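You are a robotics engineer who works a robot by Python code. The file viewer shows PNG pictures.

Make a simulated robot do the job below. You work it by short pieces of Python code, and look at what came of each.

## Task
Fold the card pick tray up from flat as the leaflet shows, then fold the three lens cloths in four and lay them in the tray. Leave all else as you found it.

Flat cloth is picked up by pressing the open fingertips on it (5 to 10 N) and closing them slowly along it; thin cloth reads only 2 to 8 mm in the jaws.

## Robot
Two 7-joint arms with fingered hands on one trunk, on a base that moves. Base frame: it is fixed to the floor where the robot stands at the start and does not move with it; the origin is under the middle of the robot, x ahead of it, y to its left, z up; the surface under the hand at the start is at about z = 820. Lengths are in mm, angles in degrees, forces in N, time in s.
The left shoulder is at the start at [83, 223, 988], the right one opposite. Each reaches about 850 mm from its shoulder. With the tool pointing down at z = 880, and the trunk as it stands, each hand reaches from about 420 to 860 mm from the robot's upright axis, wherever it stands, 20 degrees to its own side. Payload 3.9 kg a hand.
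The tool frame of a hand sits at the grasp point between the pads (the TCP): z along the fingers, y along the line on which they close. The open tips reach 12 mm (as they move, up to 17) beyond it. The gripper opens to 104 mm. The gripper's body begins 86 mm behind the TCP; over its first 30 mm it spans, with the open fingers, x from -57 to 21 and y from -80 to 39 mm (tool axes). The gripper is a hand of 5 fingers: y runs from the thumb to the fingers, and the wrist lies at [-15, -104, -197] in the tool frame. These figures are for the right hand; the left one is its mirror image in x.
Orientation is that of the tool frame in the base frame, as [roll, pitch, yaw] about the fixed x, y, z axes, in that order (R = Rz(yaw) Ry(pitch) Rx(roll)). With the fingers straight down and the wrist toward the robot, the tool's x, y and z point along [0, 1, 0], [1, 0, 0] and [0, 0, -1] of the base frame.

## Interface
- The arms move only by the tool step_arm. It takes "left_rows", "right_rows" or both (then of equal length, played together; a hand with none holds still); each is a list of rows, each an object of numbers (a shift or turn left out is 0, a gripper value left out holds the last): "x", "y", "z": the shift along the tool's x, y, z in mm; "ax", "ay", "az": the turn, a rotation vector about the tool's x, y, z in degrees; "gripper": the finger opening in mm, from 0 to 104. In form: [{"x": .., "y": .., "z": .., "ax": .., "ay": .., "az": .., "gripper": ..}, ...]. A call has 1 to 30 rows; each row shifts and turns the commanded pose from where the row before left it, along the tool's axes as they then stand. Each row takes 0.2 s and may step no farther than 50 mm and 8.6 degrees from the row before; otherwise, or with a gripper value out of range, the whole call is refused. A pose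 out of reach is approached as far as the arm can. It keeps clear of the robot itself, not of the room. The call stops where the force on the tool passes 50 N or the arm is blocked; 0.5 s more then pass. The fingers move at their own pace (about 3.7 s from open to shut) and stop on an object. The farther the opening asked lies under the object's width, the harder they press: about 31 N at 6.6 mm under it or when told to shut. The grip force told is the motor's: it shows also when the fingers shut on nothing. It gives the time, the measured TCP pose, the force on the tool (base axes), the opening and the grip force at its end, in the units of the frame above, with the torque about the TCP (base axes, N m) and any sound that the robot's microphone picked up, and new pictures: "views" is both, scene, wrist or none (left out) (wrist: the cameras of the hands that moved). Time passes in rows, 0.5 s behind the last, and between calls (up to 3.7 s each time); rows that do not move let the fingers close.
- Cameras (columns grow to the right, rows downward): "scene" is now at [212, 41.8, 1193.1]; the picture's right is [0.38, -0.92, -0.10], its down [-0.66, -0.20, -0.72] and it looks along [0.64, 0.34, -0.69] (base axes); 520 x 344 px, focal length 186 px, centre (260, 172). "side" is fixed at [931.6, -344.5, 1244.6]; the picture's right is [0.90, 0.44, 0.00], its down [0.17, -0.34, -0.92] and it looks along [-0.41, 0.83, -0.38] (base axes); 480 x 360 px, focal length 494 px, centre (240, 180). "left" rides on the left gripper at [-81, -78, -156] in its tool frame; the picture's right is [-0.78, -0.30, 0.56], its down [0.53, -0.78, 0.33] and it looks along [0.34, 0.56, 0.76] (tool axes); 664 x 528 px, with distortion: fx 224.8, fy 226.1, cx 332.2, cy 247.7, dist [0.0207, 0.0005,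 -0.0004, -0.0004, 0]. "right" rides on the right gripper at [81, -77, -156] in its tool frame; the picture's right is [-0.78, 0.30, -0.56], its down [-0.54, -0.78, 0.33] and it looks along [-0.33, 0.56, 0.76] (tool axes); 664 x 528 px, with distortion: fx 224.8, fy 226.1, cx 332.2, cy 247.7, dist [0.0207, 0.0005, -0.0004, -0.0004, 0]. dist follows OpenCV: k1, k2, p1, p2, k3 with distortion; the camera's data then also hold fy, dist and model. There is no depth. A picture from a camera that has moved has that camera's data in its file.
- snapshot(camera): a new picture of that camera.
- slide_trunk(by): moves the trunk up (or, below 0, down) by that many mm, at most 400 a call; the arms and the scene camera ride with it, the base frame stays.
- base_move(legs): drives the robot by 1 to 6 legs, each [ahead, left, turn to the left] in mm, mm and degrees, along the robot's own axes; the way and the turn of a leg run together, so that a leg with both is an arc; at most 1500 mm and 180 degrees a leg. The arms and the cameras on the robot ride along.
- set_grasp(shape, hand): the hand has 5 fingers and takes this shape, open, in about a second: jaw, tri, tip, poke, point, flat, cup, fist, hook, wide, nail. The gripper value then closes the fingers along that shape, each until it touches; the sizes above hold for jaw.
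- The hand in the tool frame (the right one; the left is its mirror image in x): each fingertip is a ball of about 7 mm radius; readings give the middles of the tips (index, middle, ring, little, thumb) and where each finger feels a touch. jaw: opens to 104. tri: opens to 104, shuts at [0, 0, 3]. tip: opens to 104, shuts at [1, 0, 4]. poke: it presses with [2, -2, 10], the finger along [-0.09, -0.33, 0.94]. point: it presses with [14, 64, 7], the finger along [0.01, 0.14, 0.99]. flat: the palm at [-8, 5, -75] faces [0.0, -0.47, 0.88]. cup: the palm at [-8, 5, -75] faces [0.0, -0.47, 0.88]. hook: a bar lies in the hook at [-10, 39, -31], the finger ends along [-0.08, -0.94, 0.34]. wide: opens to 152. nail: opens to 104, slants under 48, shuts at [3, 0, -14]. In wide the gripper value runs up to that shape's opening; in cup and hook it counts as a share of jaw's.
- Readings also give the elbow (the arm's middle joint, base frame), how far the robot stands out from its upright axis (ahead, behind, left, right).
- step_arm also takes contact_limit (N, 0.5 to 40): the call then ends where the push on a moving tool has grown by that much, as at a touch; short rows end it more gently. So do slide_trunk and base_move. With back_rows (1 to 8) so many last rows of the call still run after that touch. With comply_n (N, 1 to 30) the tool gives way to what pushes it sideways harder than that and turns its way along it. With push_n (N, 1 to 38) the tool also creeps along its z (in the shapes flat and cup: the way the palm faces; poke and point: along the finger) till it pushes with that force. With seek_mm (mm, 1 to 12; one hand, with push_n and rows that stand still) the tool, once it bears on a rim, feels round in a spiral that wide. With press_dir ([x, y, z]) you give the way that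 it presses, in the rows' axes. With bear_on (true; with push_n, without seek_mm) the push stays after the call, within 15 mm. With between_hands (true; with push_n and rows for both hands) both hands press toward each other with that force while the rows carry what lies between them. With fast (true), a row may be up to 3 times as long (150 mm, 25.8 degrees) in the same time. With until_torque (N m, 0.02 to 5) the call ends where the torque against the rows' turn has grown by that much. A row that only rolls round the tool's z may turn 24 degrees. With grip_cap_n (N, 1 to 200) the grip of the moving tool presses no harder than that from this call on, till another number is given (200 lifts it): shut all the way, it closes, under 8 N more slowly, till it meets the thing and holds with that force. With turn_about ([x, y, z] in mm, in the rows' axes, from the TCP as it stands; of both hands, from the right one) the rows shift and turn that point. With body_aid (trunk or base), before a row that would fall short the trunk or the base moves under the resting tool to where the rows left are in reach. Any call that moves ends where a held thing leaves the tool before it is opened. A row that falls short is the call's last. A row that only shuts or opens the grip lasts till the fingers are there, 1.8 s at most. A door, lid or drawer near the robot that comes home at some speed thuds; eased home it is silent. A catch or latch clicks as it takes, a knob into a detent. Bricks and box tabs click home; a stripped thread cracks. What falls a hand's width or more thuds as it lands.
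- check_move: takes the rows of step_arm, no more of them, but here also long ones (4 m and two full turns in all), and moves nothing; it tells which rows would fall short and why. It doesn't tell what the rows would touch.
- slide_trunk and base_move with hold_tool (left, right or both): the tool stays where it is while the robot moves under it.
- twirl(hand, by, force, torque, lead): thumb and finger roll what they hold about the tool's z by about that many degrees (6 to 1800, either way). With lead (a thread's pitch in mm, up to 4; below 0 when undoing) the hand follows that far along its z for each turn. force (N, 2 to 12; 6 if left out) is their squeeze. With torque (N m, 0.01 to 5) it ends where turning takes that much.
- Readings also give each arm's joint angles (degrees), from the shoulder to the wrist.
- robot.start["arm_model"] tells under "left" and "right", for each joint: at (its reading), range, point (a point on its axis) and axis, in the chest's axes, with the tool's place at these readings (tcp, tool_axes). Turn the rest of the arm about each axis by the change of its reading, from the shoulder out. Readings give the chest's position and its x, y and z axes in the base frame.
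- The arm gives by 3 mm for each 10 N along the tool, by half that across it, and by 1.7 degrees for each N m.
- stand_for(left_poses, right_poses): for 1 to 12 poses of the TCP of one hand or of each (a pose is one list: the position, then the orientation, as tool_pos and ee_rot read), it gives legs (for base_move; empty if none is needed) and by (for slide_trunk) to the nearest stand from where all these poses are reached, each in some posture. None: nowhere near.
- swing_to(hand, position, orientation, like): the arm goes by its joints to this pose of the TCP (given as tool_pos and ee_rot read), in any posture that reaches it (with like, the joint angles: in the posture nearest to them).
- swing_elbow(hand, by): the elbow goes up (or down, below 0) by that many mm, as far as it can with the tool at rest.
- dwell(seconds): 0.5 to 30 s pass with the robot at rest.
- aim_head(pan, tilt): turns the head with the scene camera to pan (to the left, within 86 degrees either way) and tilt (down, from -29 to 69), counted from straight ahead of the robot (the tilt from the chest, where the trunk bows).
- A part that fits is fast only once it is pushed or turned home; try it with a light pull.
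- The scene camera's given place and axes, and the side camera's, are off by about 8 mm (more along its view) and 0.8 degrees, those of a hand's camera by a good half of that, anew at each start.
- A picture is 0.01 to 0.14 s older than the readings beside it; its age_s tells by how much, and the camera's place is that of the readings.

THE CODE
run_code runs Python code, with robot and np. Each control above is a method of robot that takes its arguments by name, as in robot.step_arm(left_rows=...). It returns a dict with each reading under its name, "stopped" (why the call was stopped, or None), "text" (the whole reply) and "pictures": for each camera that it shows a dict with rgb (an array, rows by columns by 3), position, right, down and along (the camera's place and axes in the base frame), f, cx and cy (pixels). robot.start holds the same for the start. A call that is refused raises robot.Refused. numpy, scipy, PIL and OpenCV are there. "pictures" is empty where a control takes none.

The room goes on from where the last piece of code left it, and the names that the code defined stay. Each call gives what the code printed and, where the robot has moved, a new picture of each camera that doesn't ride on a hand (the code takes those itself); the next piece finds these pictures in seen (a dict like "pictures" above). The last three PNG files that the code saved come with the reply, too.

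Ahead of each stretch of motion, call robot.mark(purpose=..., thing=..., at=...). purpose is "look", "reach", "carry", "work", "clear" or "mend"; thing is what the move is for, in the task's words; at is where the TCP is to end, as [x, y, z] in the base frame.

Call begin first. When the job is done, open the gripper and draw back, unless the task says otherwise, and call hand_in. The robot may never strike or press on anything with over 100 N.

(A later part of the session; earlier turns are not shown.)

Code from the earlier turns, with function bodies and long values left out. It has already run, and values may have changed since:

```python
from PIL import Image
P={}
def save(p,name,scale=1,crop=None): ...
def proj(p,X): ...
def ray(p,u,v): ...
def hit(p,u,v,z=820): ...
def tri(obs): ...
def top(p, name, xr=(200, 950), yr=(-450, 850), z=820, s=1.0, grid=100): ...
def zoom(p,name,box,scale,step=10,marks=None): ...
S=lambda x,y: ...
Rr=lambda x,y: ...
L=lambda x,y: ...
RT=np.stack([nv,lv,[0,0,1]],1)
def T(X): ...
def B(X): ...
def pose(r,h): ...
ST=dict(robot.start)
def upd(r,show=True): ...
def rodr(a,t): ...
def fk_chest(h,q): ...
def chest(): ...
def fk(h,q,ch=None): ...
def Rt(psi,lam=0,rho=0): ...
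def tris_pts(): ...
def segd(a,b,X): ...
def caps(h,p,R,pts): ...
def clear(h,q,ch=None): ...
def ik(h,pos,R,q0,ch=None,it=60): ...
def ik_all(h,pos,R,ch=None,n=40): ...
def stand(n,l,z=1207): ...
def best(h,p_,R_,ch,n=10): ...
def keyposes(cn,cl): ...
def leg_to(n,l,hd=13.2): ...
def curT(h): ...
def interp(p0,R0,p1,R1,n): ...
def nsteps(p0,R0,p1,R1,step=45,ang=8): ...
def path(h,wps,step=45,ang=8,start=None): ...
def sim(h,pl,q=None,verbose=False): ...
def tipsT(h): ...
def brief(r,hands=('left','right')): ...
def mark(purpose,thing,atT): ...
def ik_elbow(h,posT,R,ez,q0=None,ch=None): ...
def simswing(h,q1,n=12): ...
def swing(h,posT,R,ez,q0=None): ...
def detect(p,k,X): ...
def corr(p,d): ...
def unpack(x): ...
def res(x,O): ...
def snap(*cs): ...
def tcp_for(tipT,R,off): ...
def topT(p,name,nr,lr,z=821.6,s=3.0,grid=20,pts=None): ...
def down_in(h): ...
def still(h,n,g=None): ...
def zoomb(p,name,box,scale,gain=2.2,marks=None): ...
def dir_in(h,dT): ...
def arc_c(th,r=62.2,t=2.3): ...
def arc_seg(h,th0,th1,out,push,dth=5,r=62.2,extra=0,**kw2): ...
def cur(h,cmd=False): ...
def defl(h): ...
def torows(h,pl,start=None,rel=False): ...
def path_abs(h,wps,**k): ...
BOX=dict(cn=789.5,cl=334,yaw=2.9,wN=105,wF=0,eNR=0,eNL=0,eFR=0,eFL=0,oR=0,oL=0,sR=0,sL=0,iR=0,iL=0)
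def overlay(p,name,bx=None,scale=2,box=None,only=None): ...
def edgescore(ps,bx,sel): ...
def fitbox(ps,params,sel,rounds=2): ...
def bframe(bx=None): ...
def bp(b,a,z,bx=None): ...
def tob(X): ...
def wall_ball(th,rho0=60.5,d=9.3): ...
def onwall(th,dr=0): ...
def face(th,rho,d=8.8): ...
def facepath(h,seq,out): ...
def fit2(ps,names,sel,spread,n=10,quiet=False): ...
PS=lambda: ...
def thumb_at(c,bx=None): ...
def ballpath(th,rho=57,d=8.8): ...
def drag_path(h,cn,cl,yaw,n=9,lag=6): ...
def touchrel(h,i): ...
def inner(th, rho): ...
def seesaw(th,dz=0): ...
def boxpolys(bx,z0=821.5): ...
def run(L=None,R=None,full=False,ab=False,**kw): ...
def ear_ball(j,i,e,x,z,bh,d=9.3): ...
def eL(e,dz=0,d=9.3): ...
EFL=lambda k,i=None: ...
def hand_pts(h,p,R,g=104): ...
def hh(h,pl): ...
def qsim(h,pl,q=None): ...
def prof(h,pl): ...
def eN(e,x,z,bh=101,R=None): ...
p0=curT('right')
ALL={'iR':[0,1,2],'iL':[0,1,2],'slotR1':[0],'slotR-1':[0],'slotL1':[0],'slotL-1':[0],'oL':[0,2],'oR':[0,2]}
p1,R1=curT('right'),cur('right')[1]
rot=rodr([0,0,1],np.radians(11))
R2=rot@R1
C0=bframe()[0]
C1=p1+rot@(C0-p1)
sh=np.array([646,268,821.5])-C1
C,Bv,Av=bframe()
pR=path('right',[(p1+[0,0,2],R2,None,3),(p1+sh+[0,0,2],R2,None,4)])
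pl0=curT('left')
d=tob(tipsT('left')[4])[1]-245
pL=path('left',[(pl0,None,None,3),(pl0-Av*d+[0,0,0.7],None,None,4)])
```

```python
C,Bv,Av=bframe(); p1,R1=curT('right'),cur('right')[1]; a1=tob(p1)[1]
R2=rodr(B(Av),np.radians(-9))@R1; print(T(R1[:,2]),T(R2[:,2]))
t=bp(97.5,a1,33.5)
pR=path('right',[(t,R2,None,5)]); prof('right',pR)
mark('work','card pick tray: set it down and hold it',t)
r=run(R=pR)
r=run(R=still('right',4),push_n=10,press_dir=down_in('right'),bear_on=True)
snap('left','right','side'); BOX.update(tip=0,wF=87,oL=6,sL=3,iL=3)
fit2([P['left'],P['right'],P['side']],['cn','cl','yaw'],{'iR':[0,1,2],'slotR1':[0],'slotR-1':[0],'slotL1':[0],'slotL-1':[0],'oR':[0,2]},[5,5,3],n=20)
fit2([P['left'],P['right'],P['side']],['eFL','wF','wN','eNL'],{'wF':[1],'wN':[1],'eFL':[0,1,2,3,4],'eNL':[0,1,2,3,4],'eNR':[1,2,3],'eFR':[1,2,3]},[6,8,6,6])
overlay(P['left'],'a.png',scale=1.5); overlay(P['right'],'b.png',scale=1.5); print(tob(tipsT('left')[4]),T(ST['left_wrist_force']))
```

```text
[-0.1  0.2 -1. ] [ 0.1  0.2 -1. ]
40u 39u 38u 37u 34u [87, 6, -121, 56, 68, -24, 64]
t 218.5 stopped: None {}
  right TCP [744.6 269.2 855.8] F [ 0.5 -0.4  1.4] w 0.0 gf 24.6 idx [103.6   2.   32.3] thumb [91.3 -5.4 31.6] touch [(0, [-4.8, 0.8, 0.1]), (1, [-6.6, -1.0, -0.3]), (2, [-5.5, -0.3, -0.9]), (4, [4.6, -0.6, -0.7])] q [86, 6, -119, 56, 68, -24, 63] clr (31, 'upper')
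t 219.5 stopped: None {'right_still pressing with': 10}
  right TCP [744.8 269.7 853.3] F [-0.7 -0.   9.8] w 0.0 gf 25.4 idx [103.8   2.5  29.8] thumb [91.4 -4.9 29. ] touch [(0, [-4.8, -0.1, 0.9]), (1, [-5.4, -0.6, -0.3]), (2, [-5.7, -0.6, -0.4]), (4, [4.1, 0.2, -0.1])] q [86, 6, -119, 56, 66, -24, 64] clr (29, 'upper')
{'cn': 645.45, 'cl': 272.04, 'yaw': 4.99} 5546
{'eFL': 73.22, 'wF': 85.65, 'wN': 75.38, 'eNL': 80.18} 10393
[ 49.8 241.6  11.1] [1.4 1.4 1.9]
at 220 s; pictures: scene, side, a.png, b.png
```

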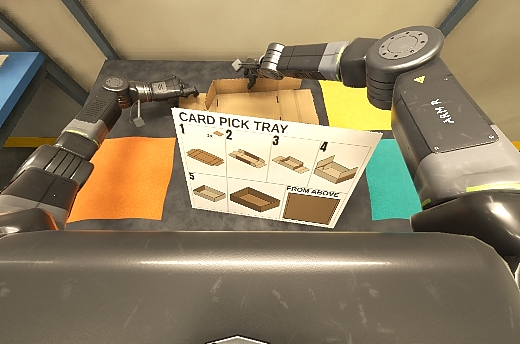

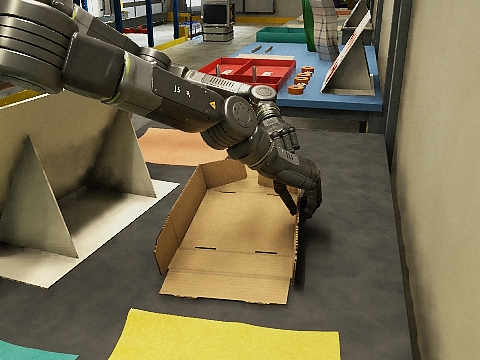

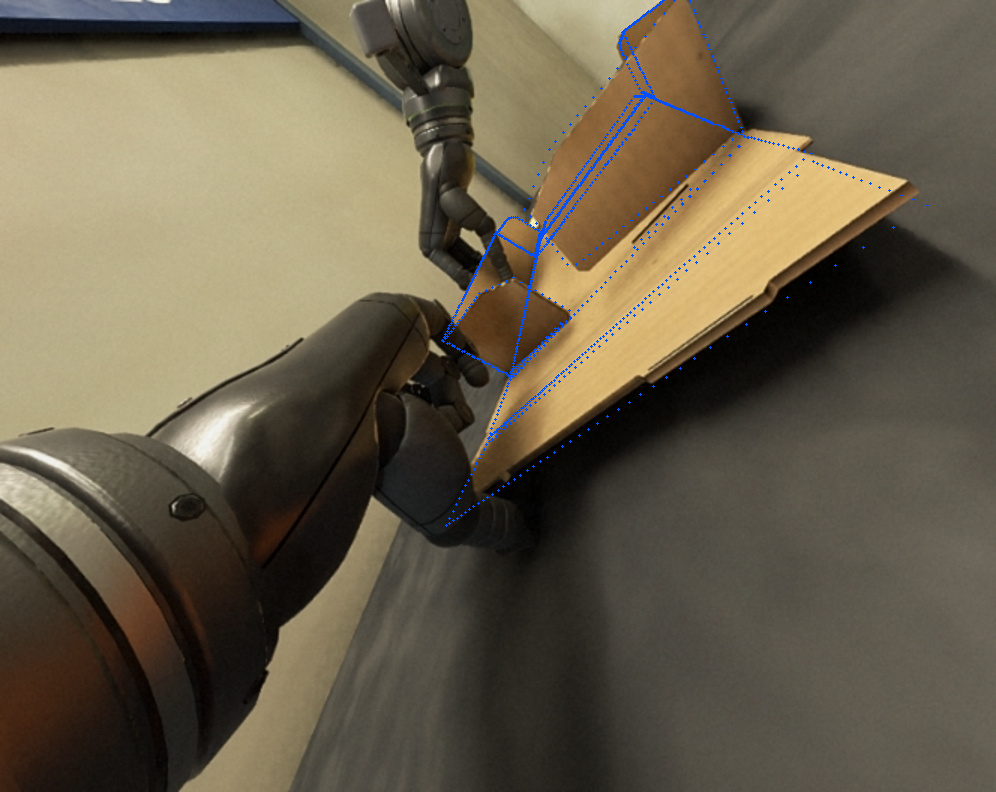

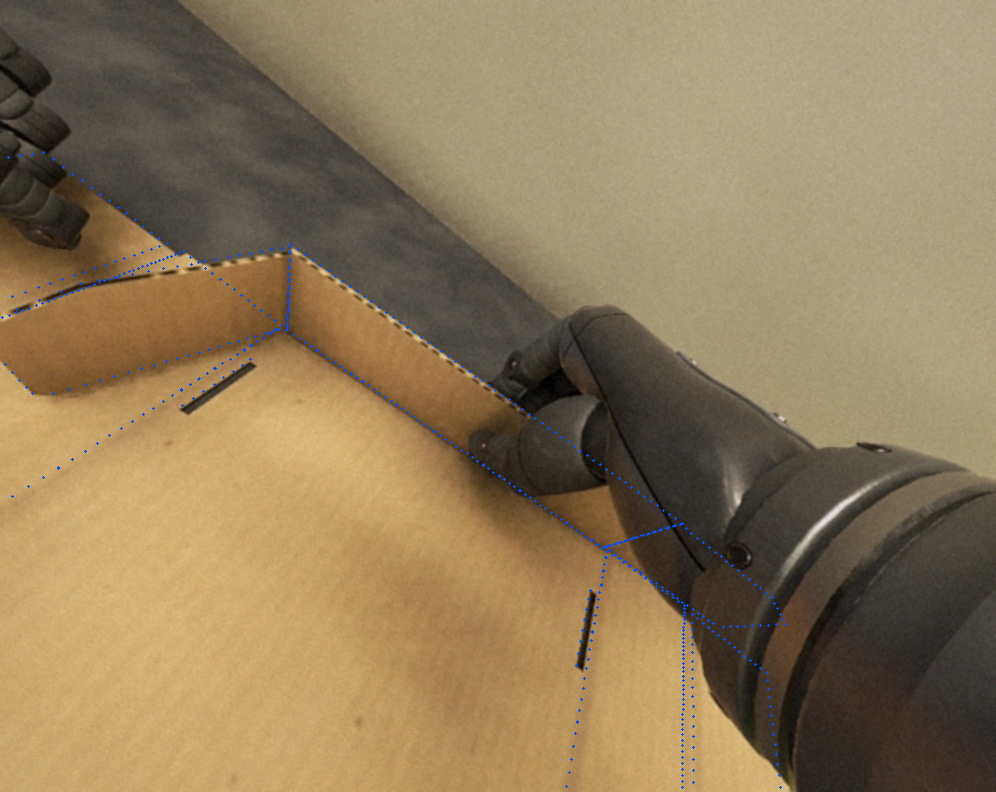

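```python
BOX.update(cl=271,eNL=71)
uv=lambda d:np.array([np.cos(np.radians(d)),np.sin(np.radians(d))])
def flapball(t1,ts,rho,d=8.2):
    "(a,z) of a ball on the outer face of the inner flap, rho from its crease (for the left end; mirror a for the right)"
    F=t1+ts; return np.array([123.5,-1.0])+63.5*uv(t1)+7*uv(t1+ts/2)+rho*uv(F)-d*uv(F+90)
def noff(h,f,g): 
    m=1 if h=='right' else -1
    return np.array([m*0.8,-(g/2+7.3),-14.6]) if f=='thumb' else np.array([m*1.0,g/2+6.8,-14.4])
def allcaps(h,q,p=None,R=None,g=46):
    p_,R_,pts,_=fk(h,q); p=p_ if p is None else p; R=R_ if R is None else R; c=caps(h,p,R,pts); m=1 if h=='right' else -1
    W=lambda v: p+R@np.array([m*v[0],v[1],v[2]],float)
    c['idx']=(W([3,g/2+12,-12]),W([5,g/2+28,-55]),12); c['thb']=(W([0,-g/2-10,-12]),W([0,-g/2-22,-70]),14); c['fing']=(W([-15,g/4+25,-45]),W([-42,g/4+22,-55]),16)
    c['brk']=(W([81,-77,-156]),W([10,-90,-180]),14); return c
def segseg(a,b,c,d):
    A=np.linspace(a,b,12); Bq=np.linspace(c,d,12); return np.linalg.norm(A[:,None]-Bq[None],axis=2).min()
def prof2(h,pl,go=0):
    o='left' if h=='right' else 'right'; co=allcaps(o,ST[o+'_joint angles'],*cur(o),g=go)
    q=np.array(ST[h+'_joint angles'],float); off=cur(h)[0]-fk(h,ST[h+'_joint angles'])[0]; out=[]; g0=ST[h+'_width']
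    for a,b,g in pl:
        g0=g if g is not None else g0
        q,e=ik(h,a-off,b,q); c=clear(h,q); ch=allcaps(h,q,a,b,g0)
        dd=min((segseg(x[0],x[1],y[0],y[1])-x[2]-y[2],k+'-'+k2) for k,x in ch.items() for k2,y in co.items())
        out.append(f"{c[0]}{c[1][0]}"+(f"!{e:.0f}" if e>1 else '')+(f"[{dd[0]:.0f} {dd[1]}]" if dd[0]<45 else ''))
    print(' '.join(out),np.round(q).astype(int).tolist()); return q
yw=BOX['yaw']; print(flapball(8,7,50),tob(tipsT('left')[4]))
def wpL(t1,ts,rho,lam,rl,g,b=48,f='thumb',psi=-86):
    R=Rt(psi+yw,lam,rl); a_,z_=flapball(t1,ts,rho); return (tcp_for(bp(b,a_,z_),R,noff('left',f,g)),R,g)
A=[wpL(*x) for x in((12,11,48,31,20,46),(20,15,48,32,20,46),(28,18,47,33,19,43),(36,18,47,33,18,39),(44,17,47,32,17,35),(52,16,47,31,16,31),(60,16,47,30,15,27),(68,16,47,28,14,23),(76,16,47,26,13,20),(84,16,47,23,12,20),(91,17,47,20,11,20))]
Bp=[wpL(*x) for x in((92,30,47,16,10,20),(92,43,46,12,9,20),(92,56,44,8,8,20),(92,69,38,3,7,20),(92,81,30,-2,6,20),(92,92,22,-6,5,20),(92,99,16,-9,5,20))]
prof2('left',path('left',A+Bp))
Cp=[wpL(91,ts,rho,lam,5,g,f='idx') for ts,rho,lam,g in((103,44,-14,20),(105,42,-14,46),(120,40,-5,42),(140,36,0,33),(160,30,0,22),(180,26,0,11))]
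prof2('left',path('left',A+Bp+Cp))
```

```text
[243.66010278  14.25342793] [ 49.8 242.7  11.1]
173u 178u 179u 180u 174c 166c 156c 144c 133c 121c[43 idx-cam] 112c[29 idx-cam] 107c[20 idx-cam] 106c[13 palm-cam] 98f[10 palm-cam] 89f[14 palm-cam] 83f[19 palm-cam] 80f[24 palm-cam] 78f[27 palm-cam] [73, 23, -76, 57, 92, -65, -56]
173u 178u 179u 180u 174c 166c 156c 144c 133c 121c[43 idx-cam] 112c[29 idx-cam] 107c[20 idx-cam] 106c[13 palm-cam] 98f[10 palm-cam] 89f[14 palm-cam] 83f[19 palm-cam] 80f[24 palm-cam] 78f[27 palm-cam] 75f[26 palm-cam] 84f[34 palm-cam] 89f[42 palm-cam] 95f 103f 106f 108f [66, 29, -70, 56, 100, -61, -68]
at 220 s; pictures: none, as the robot has not moved
```

```python
co=allcaps('right',ST['right_joint angles'],*cur('right'),g=0)
for k in('cam','brk','palm','wrist'): print(k,tob(T(co[k][0])),tob(T(co[k][1])),co[k][2])
for rl in(10,0,-10,-18):
  print(rl)
  A=[wpL(*x) for x in((12,11,48,31,20,46),(20,15,48,32,20,46),(28,18,47,33,19,43),(36,18,47,33,16,39),(44,17,47,33,13,35),(52,16,47,33,10,31),(60,16,47,33,(14+rl)/3,27),(68,16,47,33,(7+2*rl)/3,23),(76,16,47,33,rl,20),(84,16,47,33,rl,20),(91,17,47,33,rl,20))]
  Bp=[wpL(*x) for x in((92,30,47,30,rl,20),(92,43,46,25,rl,20),(92,56,44,18,rl,20),(92,69,38,11,rl,20),(92,81,30,4,rl,20),(92,92,22,-3,rl/2,20),(92,99,16,-9,0,20))]
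  prof2('left',path('left',A+Bp))
```

```text
cam [ -4.6  22.1 190.2] [-20.   23.2 205.6] 30
brk [ -4.6  22.1 190.2] [ -5.2 -53.4 198.8] 14
palm [ 48.8 -56.2 135.9] [106.  -37.1  98.4] 42
wrist [-17.4 -84.7 209.8] [ 37.8 -61.  149.4] 50
10
173u 178u 179u 176u 172u 166u 160u 160c 149c 139c 132c[38 idx-cam] 123c[26 idx-cam] 116c[19 idx-cam] 109f[14 palm-cam] 100f[14 palm-cam] 92f[18 palm-cam] 89f[22 palm-cam] 84f[26 palm-cam] 73f[26 palm-palm] [74, 20, -76, 50, 96, -69, -58]
0
173u 178u 179u 176u 172u 166u 152u 144u 134u 130u 124u[43 idx-cam] 120u[31 idx-cam] 112f[25 idx-cam] 102f[21 palm-cam] 93f[22 palm-cam] 86f[26 palm-cam] 79f[27 palm-palm] 73f[26 palm-palm] [74, 20, -76, 50, 96, -69, -58]
-10
173u 178u 179u 176u 172u 166u 155u 143u 122u 92u 89u 85u 81u[37 idx-cam] 77u[30 idx-cam] 71u[29 palm-cam] 62u[31 palm-cam] 54u[28 palm-palm] 64u[27 palm-palm] 69f[26 palm-palm] 73f[26 palm-palm] [74, 20, -77, 50, 97, -69, -58]
-18
173u 178u 179u 176u 172u 166u 152u 135u 118u 94u 60u!4 56u!11 48u!10 41u!9 33u!7[40 idx-cam] 25u!6[35 idx-cam] 18u!5[35 idx-cam] 12u!6[30 fing-palm] 8u!7[26 palm-palm] 23u[26 palm-palm] 52u[26 palm-palm] 67f[26 palm-palm] 74f[26 palm-palm] [74, 20, -77, 50, 97, -69, -58]
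at 220 s; pictures: none, as the robot has not moved
```

```python
def wpL(t1,ts,rho,lam,rl,g,b=48,f='thumb',psi=-86,d=8.2):
    R=Rt(psi+yw,lam,rl); a_,z_=flapball(t1,ts,rho,d); return (tcp_for(bp(b,a_,z_),R,noff('left',f,g)),R,g)
A=[wpL(*x) for x in((12,11,49,31,20,46),(20,15,48,32,20,46),(28,18,47,33,19,43),(36,18,47,33,16,39),(44,17,47,33,13,35),(52,16,47,33,10,31),(60,16,47,33,7,27),(68,16,47,33,4,23),(75,16,47,33,2,20),(81,16,47,33,0,20),(86,16,47,33,0,20))]
mark('work','card pick tray: left end wall up',A[-1][0])
r=run(L=path('left',A))
snap('left','right','side'); BOX.update(oL=86,sL=8,iL=8,eFL=87,eNL=87)
print(T(ST['right_wrist_force']),curT('right'))
overlay(P['left'],'a.png',scale=1.5); overlay(P['right'],'b.png',scale=1.5)
```

```text
t 223.0 stopped: None {'right_still pressing with': 10}
  left TCP [684.2 378.4 936.2] F [ 0.3  2.5 -0.4] w 21.8 gf 0.0 idx [ 45.9  96.6 136.9] thumb [ 43.2 126.6 118.4] touch [(4, [6.0, -7.7, -3.6])] q [59, 30, -49, 51, 124, -71, -84] clr (130, 'upper')
[0.1 0.3 9.4] [745.5 270.1 852.9]
at 223 s; pictures: scene, side, a.png, b.png
```

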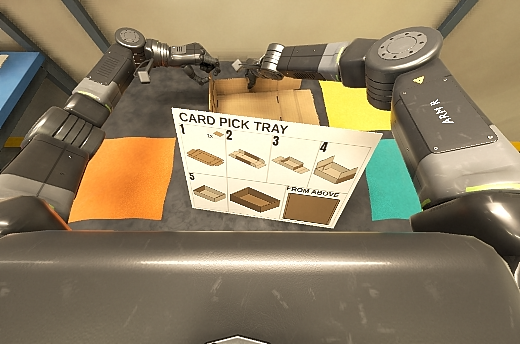

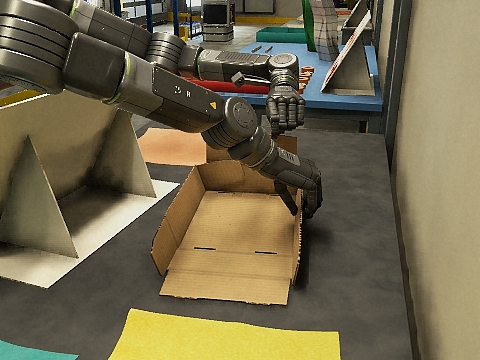

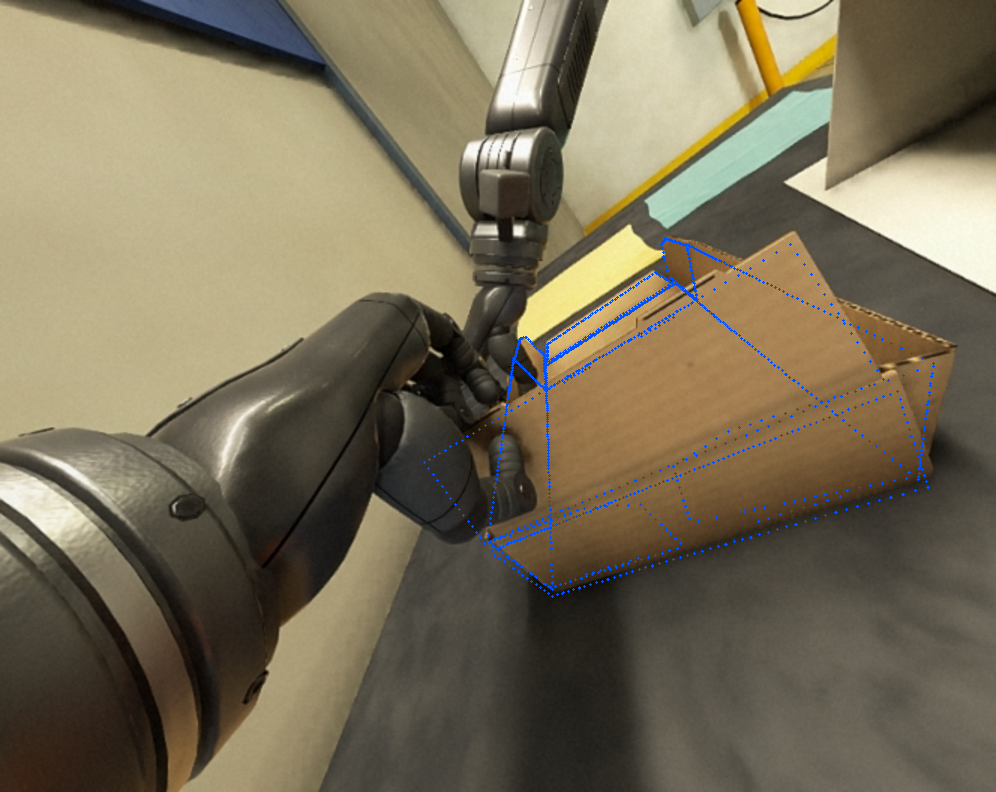

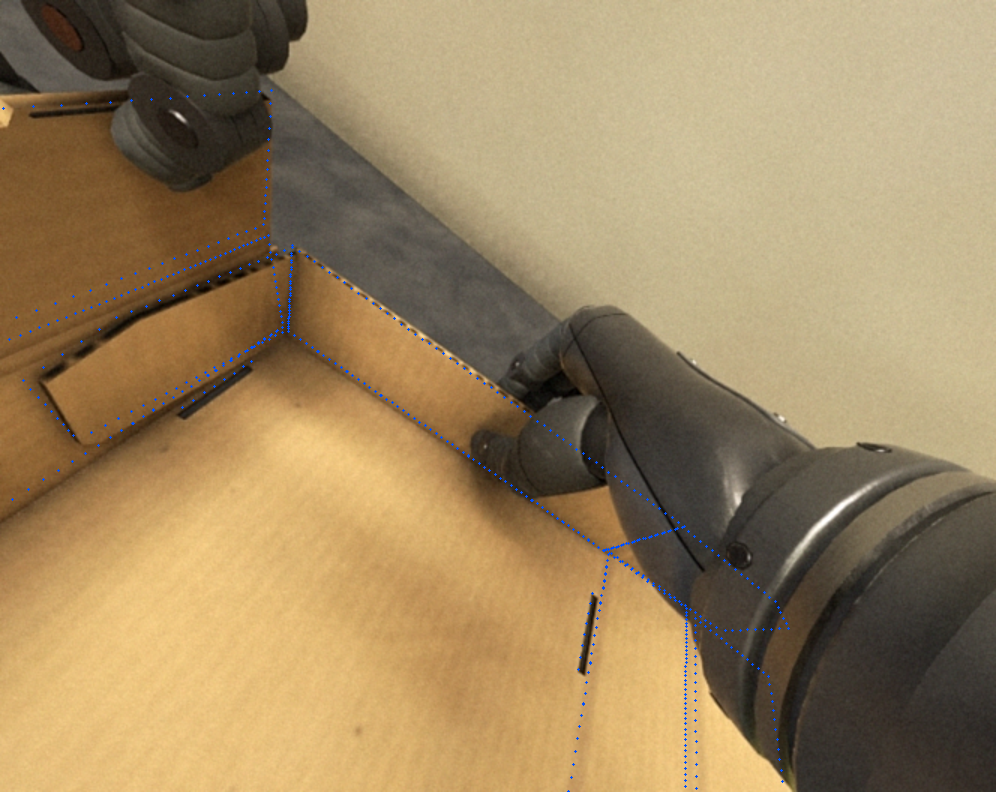

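```python
_bp1=boxpolys
def boxpolys(bx,z0=821.5):
    out=_bp1(bx,z0); t=bx.get('tip2',0)
    if t:
        C,Bv,Av=bframe(bx); H=C+96.3*Bv; Rm=rodr(Av,np.radians(t)); out={k:([H+Rm@(p-H) for p in v] if k not in('wF','eFL','eFR') else v) for k,v in out.items()}
    return out
BOX['tip2']=1.0; print(boxpolys(BOX)['floor'])
ps=[P['left'],P['right'],P['side']]
fit2(ps,['cn','cl','yaw','tip2'],{'iR':[0,1,2],'slotR1':[0],'slotR-1':[0],'slotL1':[0],'oR':[0,2],'floor':[0],'wF':[1]},[3,4,2,2],n=20)
fit2(ps,['oL','sL','iL'],{'iL':[0,1,2],'oL':[0,1,2]},[6,8,8],n=20)
fit2(ps,['wN','eNL','eFL'],{'wN':[1],'eNR':[1,2,3],'eNL':[0,1],'eFL':[1,2,3,4]},[8,5,5],n=20)
overlay(P['left'],'a.png',scale=2.5,box=(260,130,664,420)); overlay(P['side'],'b.png',scale=4,box=(130,90,340,320)); zoom(P['scene'],'c.png',(170,30,350,130),5) if False else None
Image.fromarray(P['side']['rgb']).crop((130,90,340,320)).resize((840,920),Image.BICUBIC).save('c.png')
```

```text
[array([730.64275157, 402.4082763 , 821.5       ]), array([538.80194863, 385.65811915, 824.86133348]), array([560.28647117, 139.59427522, 824.86133348]), array([752.12727411, 156.34443237, 821.5       ])]
{'cn': 648.41, 'cl': 267.5, 'yaw': 4.46, 'tip2': 0.5} 10197
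{'oL': 93.57, 'sL': -1.78, 'iL': 1.18} 2482
{'wN': 65.23, 'eNL': 86.05, 'eFL': 86.84} 3880
at 223 s; pictures: a.png, b.png, c.png
```

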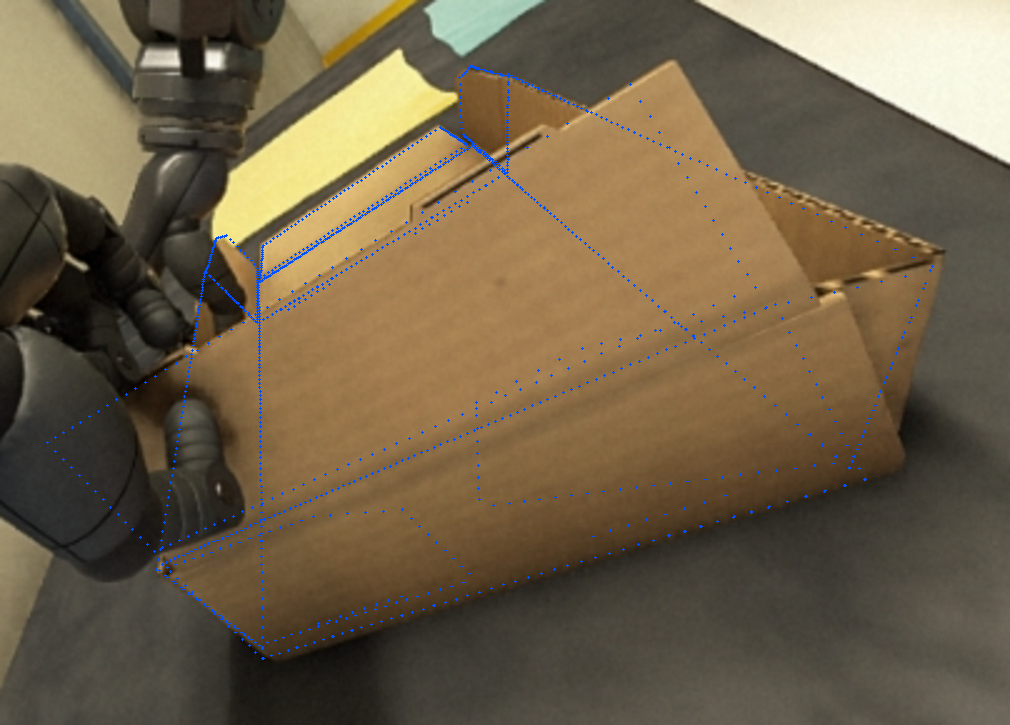

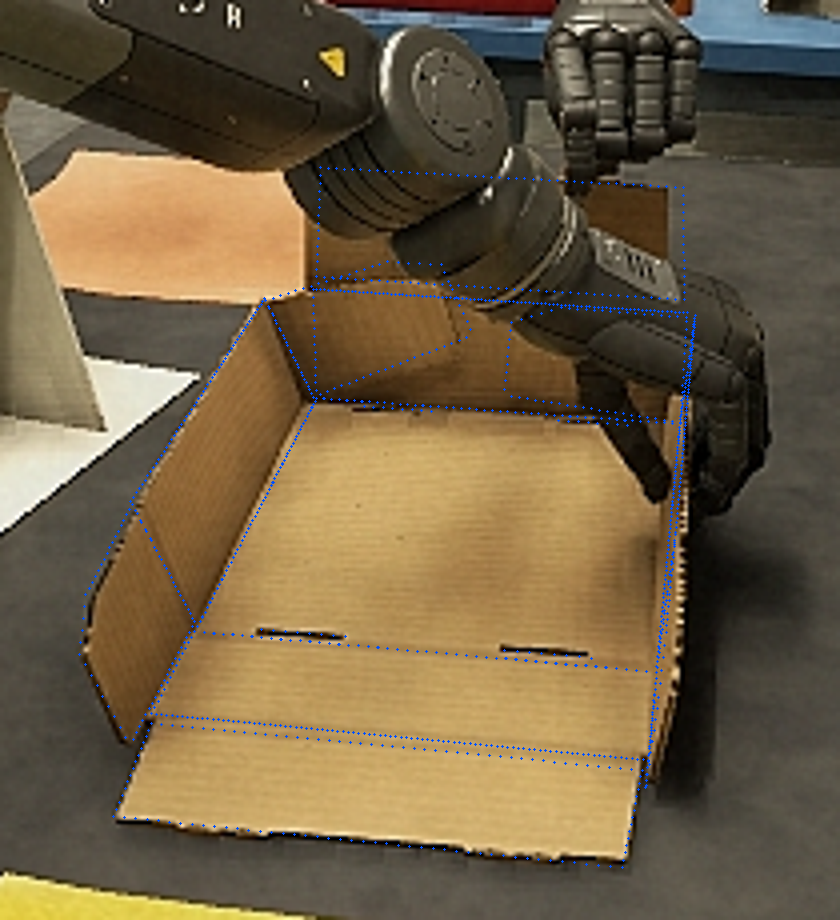

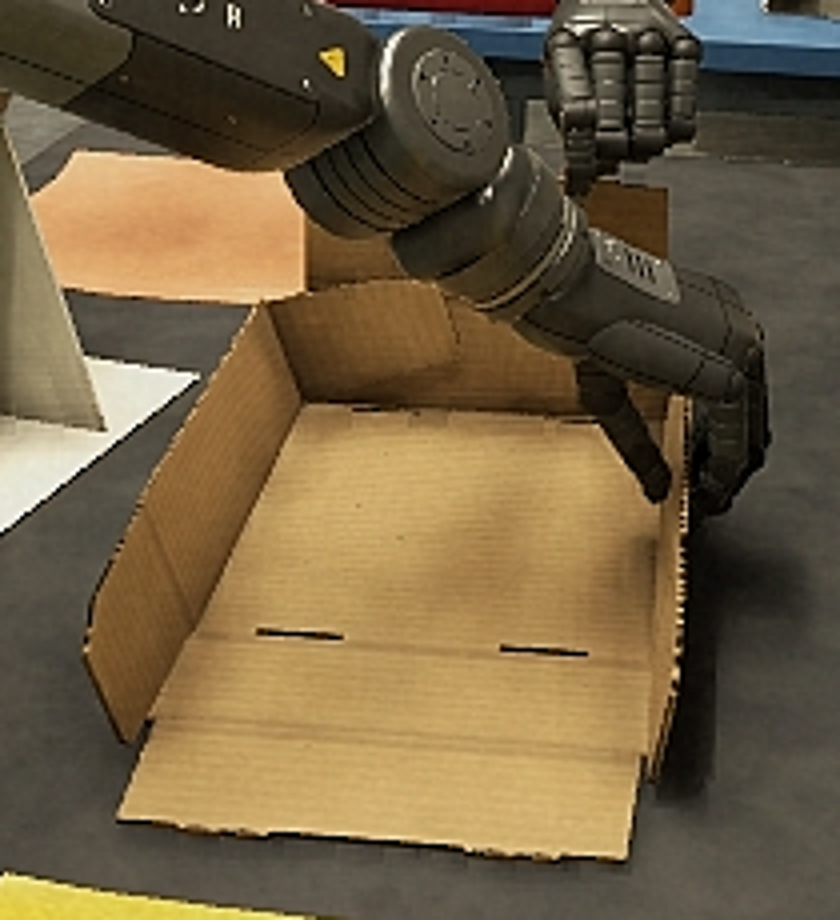

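```python
from scipy.optimize import least_squares
def fitpts(obs,names):
    def res(x):
        bp_=boxpolys({**BOX,**dict(zip(names,x))}); return np.concatenate([proj(P[c],(bp_[k][i]@RT.T)[None])[0]-np.array(u) for c,k,i,u in obs])
    s=least_squares(res,[BOX[k] for k in names],loss='soft_l1',f_scale=2); BOX.update({k:float(np.round(v,2)) for k,v in zip(names,s.x)}); print({k:BOX[k] for k in names}); print(np.round(res(s.x).reshape(-1,2),1).tolist())
BOX.update(oL=86,sL=8,iL=8)
obs=[('left','iL',2,(528.5,154.5)),('left','oL',2,(596.5,247.3)),('left','oL',3,(621.3,316.1)),('left','oL',0,(368.5,393.7)),('left','oL',1,(323.7,352.1)),('left','wN',1,(636.5,230.5)),
('side','iR',2,(159.1,294.1)),('side','iR',1,(286.4,304.6)),('side','floor',1,(204.9,190.6)),('side','iL',1,(296.6,136.4)),('side','wN',1,(194.4,164.9)),
('right','wF',1,(198.5,167.2)),('right','slotL1',0,(120.5,275.2)),('right','slotL1',1,(167.8,245.8)),('right','slotR1',1,(395.8,396.5)),('right','slotR1',0,(388.5,448.5))]
fitpts(obs,['cn','cl','yaw','tip2','oL','iL','wN','wF'])
overlay(P['left'],'a.png',scale=2.5,box=(260,130,664,420)); overlay(P['right'],'b.png',scale=1.5); print(tob(tipsT('left')[4]))
```

```text
{'cn': 643.57, 'cl': 267.34, 'yaw': 5.74, 'tip2': -0.05, 'oL': 89.28, 'iL': 1.09, 'wN': 69.87, 'wF': 81.24}
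[[0.0, 0.0], [-3.6, 1.5], [-2.7, 0.4], [2.4, -0.2], [6.4, 7.4], [-0.0, 0.3], [-0.9, 1.3], [-0.6, 0.9], [0.1, -0.6], [-0.6, -0.0], [-0.6, -0.4], [-0.5, -2.0], [-0.9, 2.4], [-1.8, -0.8], [0.7, 1.1], [-0.7, 0.3]]
[ 47.1 129.5 118.4]
at 223 s; pictures: a.png, b.png
```

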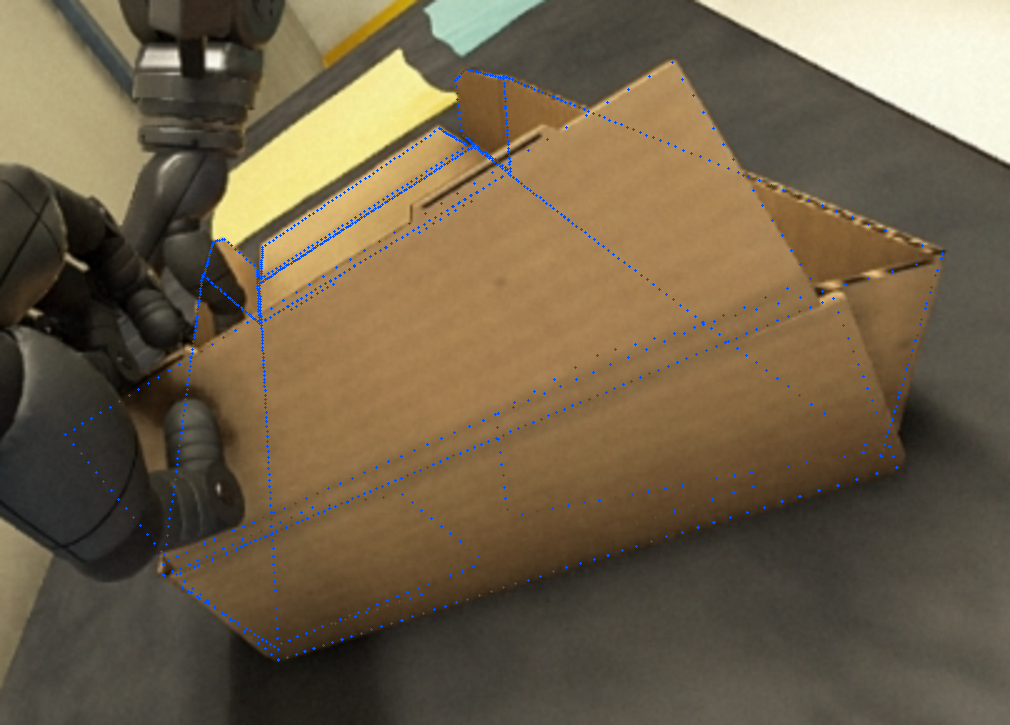

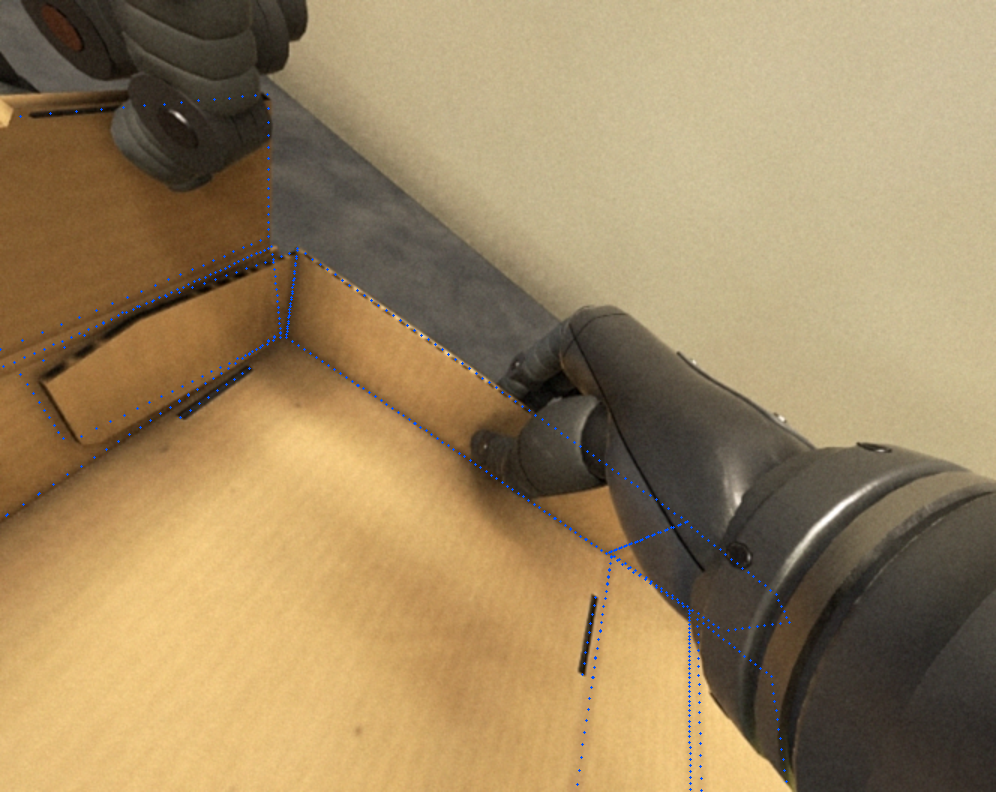

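```python
BOX.update(cl=268,tip2=0); yw=BOX['yaw']
Bp=[wpL(*x,d=9.4) for x in((91,15,47,32,0,20),(92,24,47,31,0,20),(92,34,46,29,0,20),(92,43,45,25,0,20),(92,52,44,20,0,20),(92,61,42,15,0,20),(92,70,39,10,0,20))]
pl=path('left',Bp); prof2('left',pl)
mark('work','card pick tray: left inner flap over',Bp[-1][0])
r=run(L=pl)
snap('left','right','side'); BOX.update(oL=92,sL=35,iL=35)
print(T(ST['right_wrist_force']),curT('right'))
overlay(P['left'],'a.png',scale=1.5); overlay(P['right'],'b.png',scale=1.5)
```

```text
130u[40 idx-cam] 126u[32 idx-cam] 120f[26 idx-cam] 114f[21 idx-cam] 107f[19 palm-cam] 99f[17 palm-cam] 92f[17 palm-cam] [67, 25, -65, 55, 106, -64, -66]
t 225.0 stopped: None {'right_still pressing with': 10}
  left TCP [687.6 335.3 901.6] F [-0.5  0.2  3.4] w 20.8 gf 0.1 idx [49.3 47.5 97.8] thumb [46.3 81.1 93.3] touch [(4, [5.1, -6.3, -5.6])] q [68, 25, -66, 55, 107, -64, -66] clr (92, 'fore')
[0.8 0.9 9.2] [745.4 269.9 852.9]
at 225 s; pictures: scene, side, a.png, b.png
```

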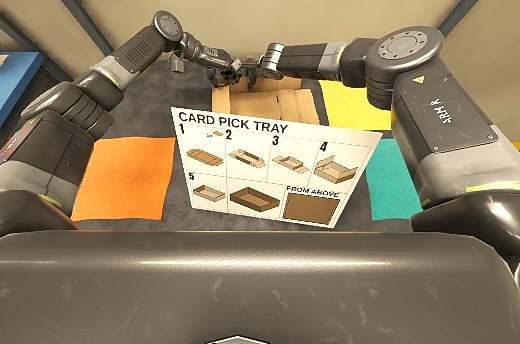

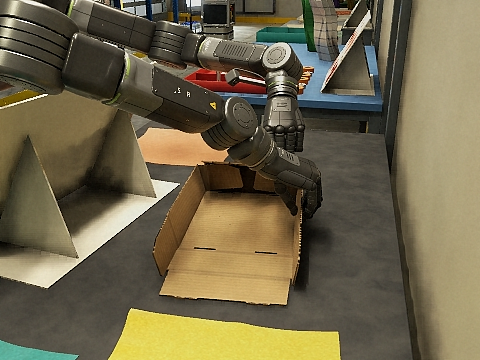

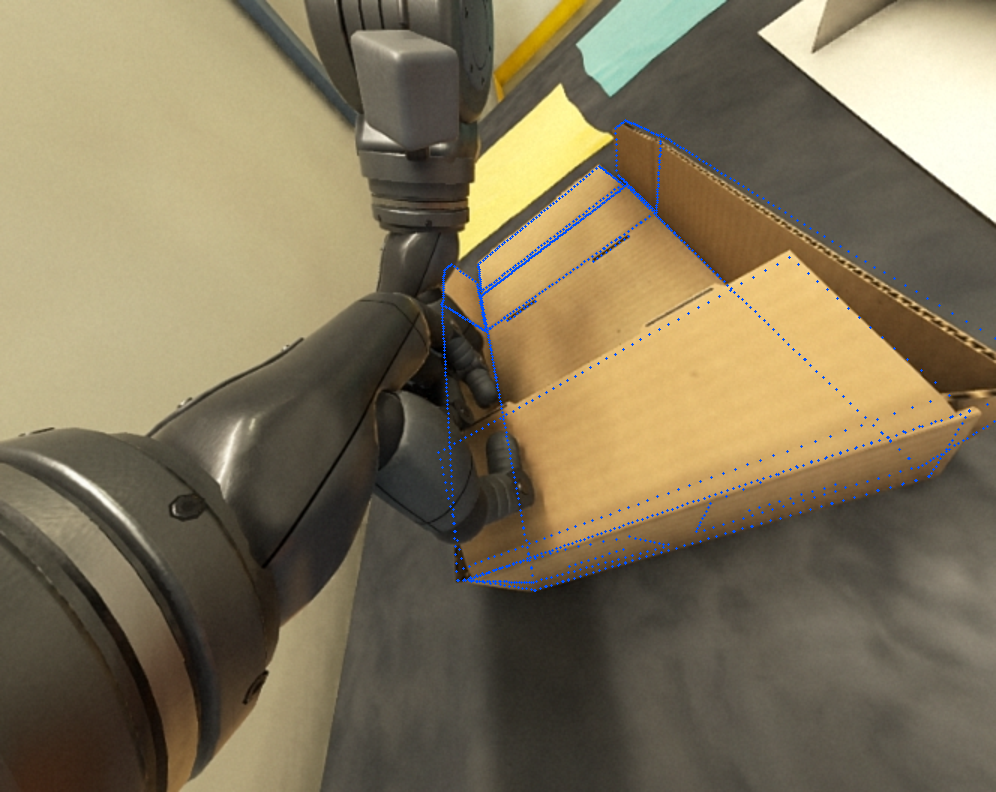

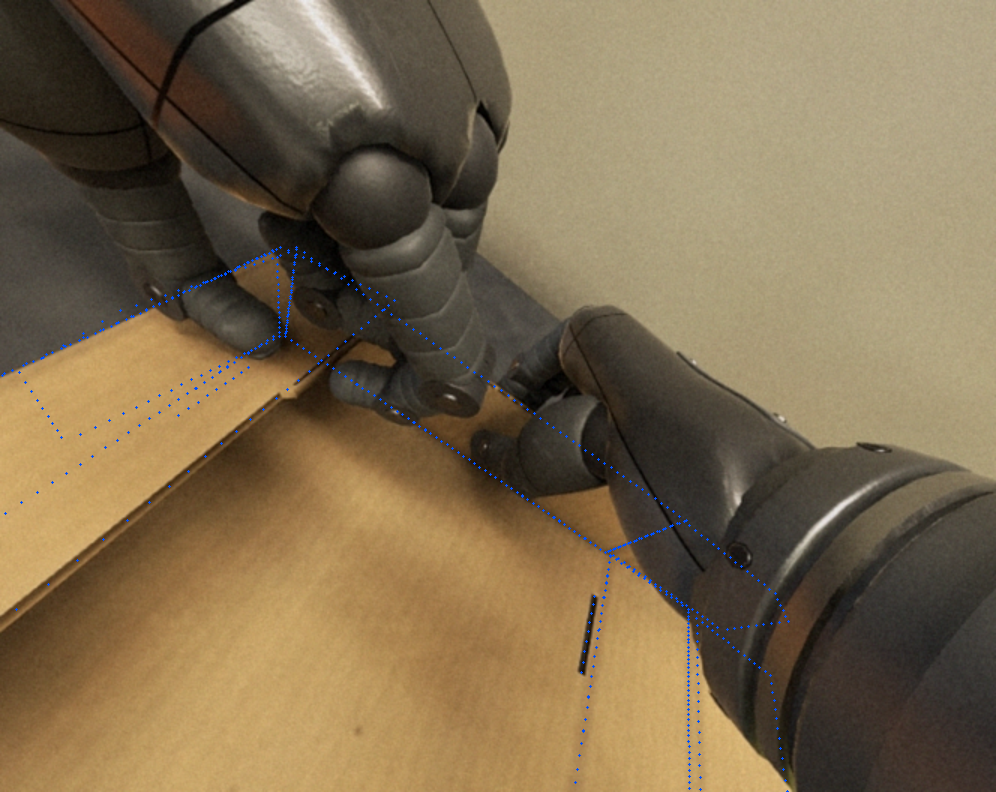

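```python
Bq=[wpL(*x,d=9.0) for x in((92,78,34,5,0,20,45),(92,86,27,0,0,20,42),(92,93,21,-5,0,20,38),(92,99,15,-10,0,20,34))]
Cq=[wpL(*x,f='idx',d=9.0) for x in((92,102,45,-16,0,20,32),(91,104,42,-20,0,20,30))]
pl=path('left',Bq+Cq); prof2('left',pl)
for p,R,g in pl: print(tob(T(p+R@noff('left','thumb',20))),tob(T(p+R@noff('left','idx',20))))
mark('work','card pick tray: left inner flap over',Cq[-1][0])
r=run(L=pl)
snap('left','right','side'); BOX.update(oL=91,sL=52,iL=52)
print(T(ST['right_wrist_force']),ST['left_fingertips'])
overlay(P['left'],'a.png',scale=1.5); overlay(P['right'],'b.png',scale=1.5)
```

```text
88f[18 palm-cam] 85f[20 palm-cam] 81f[20 palm-cam] 78f[19 palm-cam] 72f[14 palm-cam] 69f[11 wrist-cam] [77, 21, -83, 58, 90, -73, -46]
[45.  84.7 82.5] [47.2 50.8 85.3]
[42.  89.6 77.3] [44.2 55.7 77.1]
[38.  94.4 74.3] [40.2 60.5 71.1]
[34.  99.4 72.8] [36.1 65.9 66.7]
[ 29.9 102.5  74.1] [32.  69.9 64.5]
[ 28.  105.8  76.3] [30.  73.9 64.5]
t 226.8 stopped: None {'right_still pressing with': 10}
  left TCP [663.8 362.3 878.6] F [ 1.7 -3.5  5.1] w 15.1 gf 1.7 idx [27.9 73.7 66.3] thumb [26.7 96.9 78.3] touch [(0, [-1.4, 5.0, 2.0]), (4, [3.2, -3.0, -8.1])] q [77, 21, -83, 58, 90, -72, -46] clr (68, 'fore')
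[-1.9  0.6  9.8] [[-2.8, 13.8, -14.7], [8.6, -3.3, -54.1], [25.2, -6.9, -64.0], [36.2, -6.7, -67.8], [-2.4, -12.1, -18.2]]
at 227 s; pictures: scene, side, a.png, b.png
```

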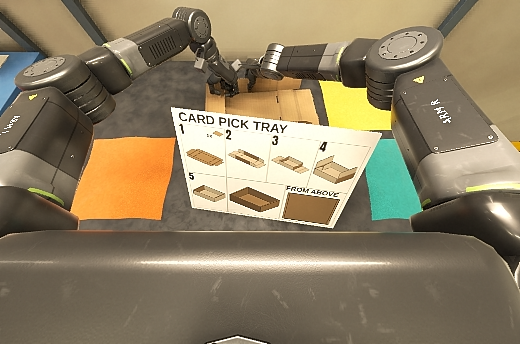

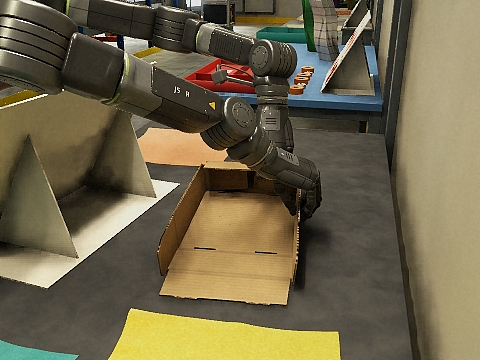

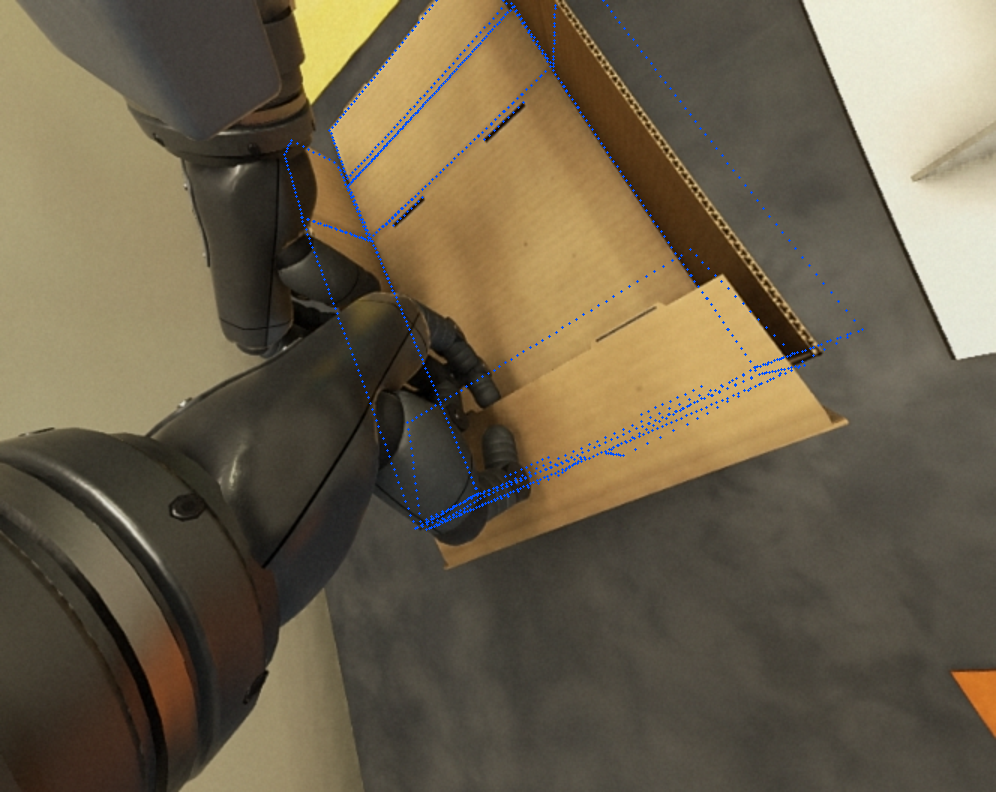

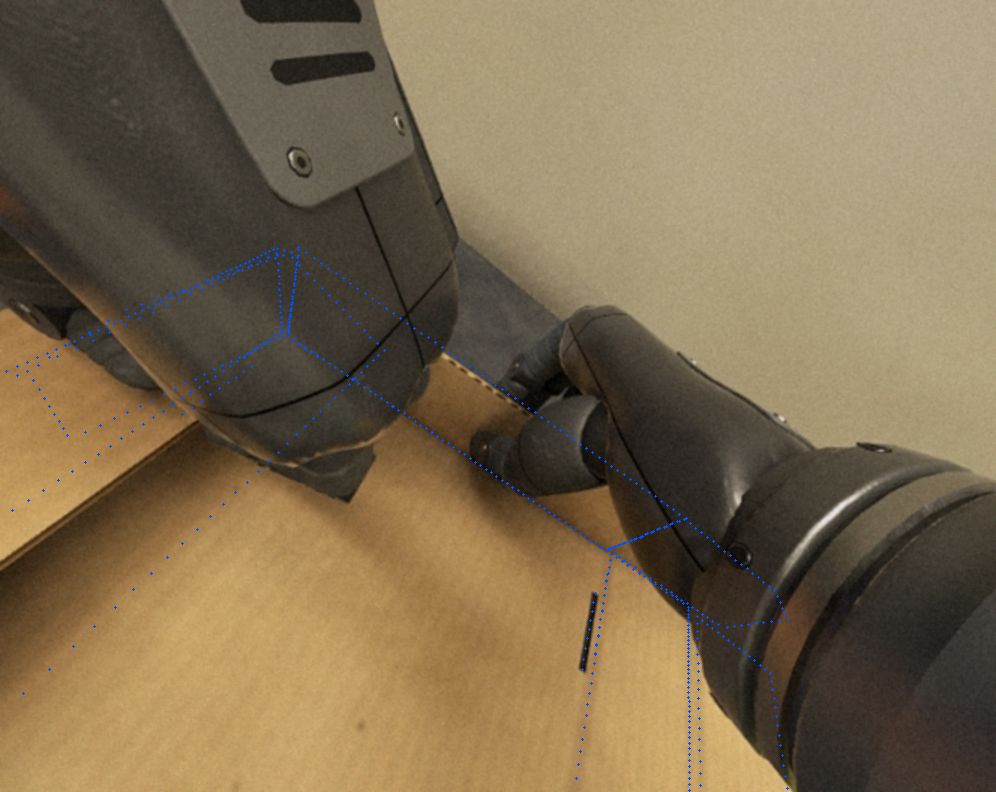

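```python
S1=[wpL(*x,d=9.0) for x in((80,98,45,-12,0,20,28),(85,86,45,-4,0,20,28),(90,72,45,4,0,20,28),(92,58,45,12,0,20,28),(93,47,44,19,0,20,28),(93,45,36,22,0,20,28),(93,45,27,25,0,20,28),(93,45,19,33,0,20,28))]
S2=[wpL(*x,f='idx',d=8.6) for x in((92,46,46,41,0,20,28),(92,48,43,43,0,20,28))]
pl=path('left',S1+S2); prof2('left',pl)
for p,R,g in pl: print(tob(T(p+R@noff('left','thumb',20))),tob(T(p+R@noff('left','idx',20))))
```

```text
70f[4 palm-cam] 79f[3 palm-cam] 89f[0 palm-cam] 101f[1 palm-cam] 107c[7 palm-cam] 113c[14 idx-cam] 121c[23 idx-cam] 131f[34 idx-cam] 130u 126u [51, 30, -46, 51, 133, -69, -94]
[28.  85.5 77.6] [30.1 52.3 70.3]
[28.  81.7 83.7] [30.2 47.7 81.1]
[28.  79.4 90.7] [30.2 45.4 92.8]
[28.  83.2 98.8] [ 30.2  49.9 105.7]
[ 28.   89.1 103.9] [ 30.1  56.9 114.8]
[28.  96.5 99.6] [ 30.   64.8 112.1]
[ 28.  103.1  93.5] [ 30.   72.2 107.8]
[ 28.  109.   88.1] [ 29.8  80.4 106.5]
[ 26.4 115.7  83.8] [ 28.1  89.8 106. ]
[ 26.4 115.7  79.9] [ 27.9  90.8 103. ]
at 227 s; pictures: none, as the robot has not moved
```

```python
S1=[wpL(*x,d=9.0) for x in((80,98,45,-10,0,20,34),(85,86,45,0,0,20,41),(90,72,45,9,0,20,46),(92,58,45,16,0,20,46),(93,47,44,20,0,20,46),(93,45,36,22,2,20,44),(93,45,27,25,4,20,42),(93,45,19,33,6,20,40))]
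S2=[wpL(*x,f='idx',d=8.6) for x in((92,46,46,41,6,20,40),(92,48,43,43,6,20,38))]
pl=path('left',S1+S2); prof2('left',pl)
mark('mend','card pick tray: left inner flap',S2[-1][0])
r=run(L=pl)
snap('left','right','side'); BOX.update(oL=92,sL=24,iL=24,wN=76)
print(T(ST['right_wrist_force']),ST['left_fingertips'])
overlay(P['left'],'a.png',scale=1.5); overlay(P['right'],'b.png',scale=1.5)
```

```text
70f[9 palm-cam] 71f[9 palm-cam] 77f[11 palm-cam] 82f[13 palm-cam] 86f[14 palm-cam] 90f[14 palm-cam] 101f[15 palm-cam] 108f[19 palm-cam] 116f[23 idx-cam] 124f[29 idx-cam] 128f[33 idx-cam] 132f[38 idx-cam] 134f 132u [48, 31, -44, 55, 132, -63, -96]
t 230.2 stopped: None {'right_still pressing with': 10}
  left TCP [674.9 370.3 906.4] F [ 1.3  4.1 10.2] w 21.1 gf 0.1 idx [ 38.1  93.7 106.8] thumb [ 37.4 119.7  85.2] touch [(4, [-2.2, 16.8, -18.9])] q [48, 31, -44, 56, 131, -63, -95] clr (136, 'upper')
[0.7 0.7 9.2] [[-2.3, 18.3, -13.2], [7.8, -4.1, -47.1], [25.3, -6.6, -56.5], [37.3, -8.7, -62.1], [-0.8, -15.5, -14.8]]
at 230 s; pictures: scene, side, a.png, b.png
```

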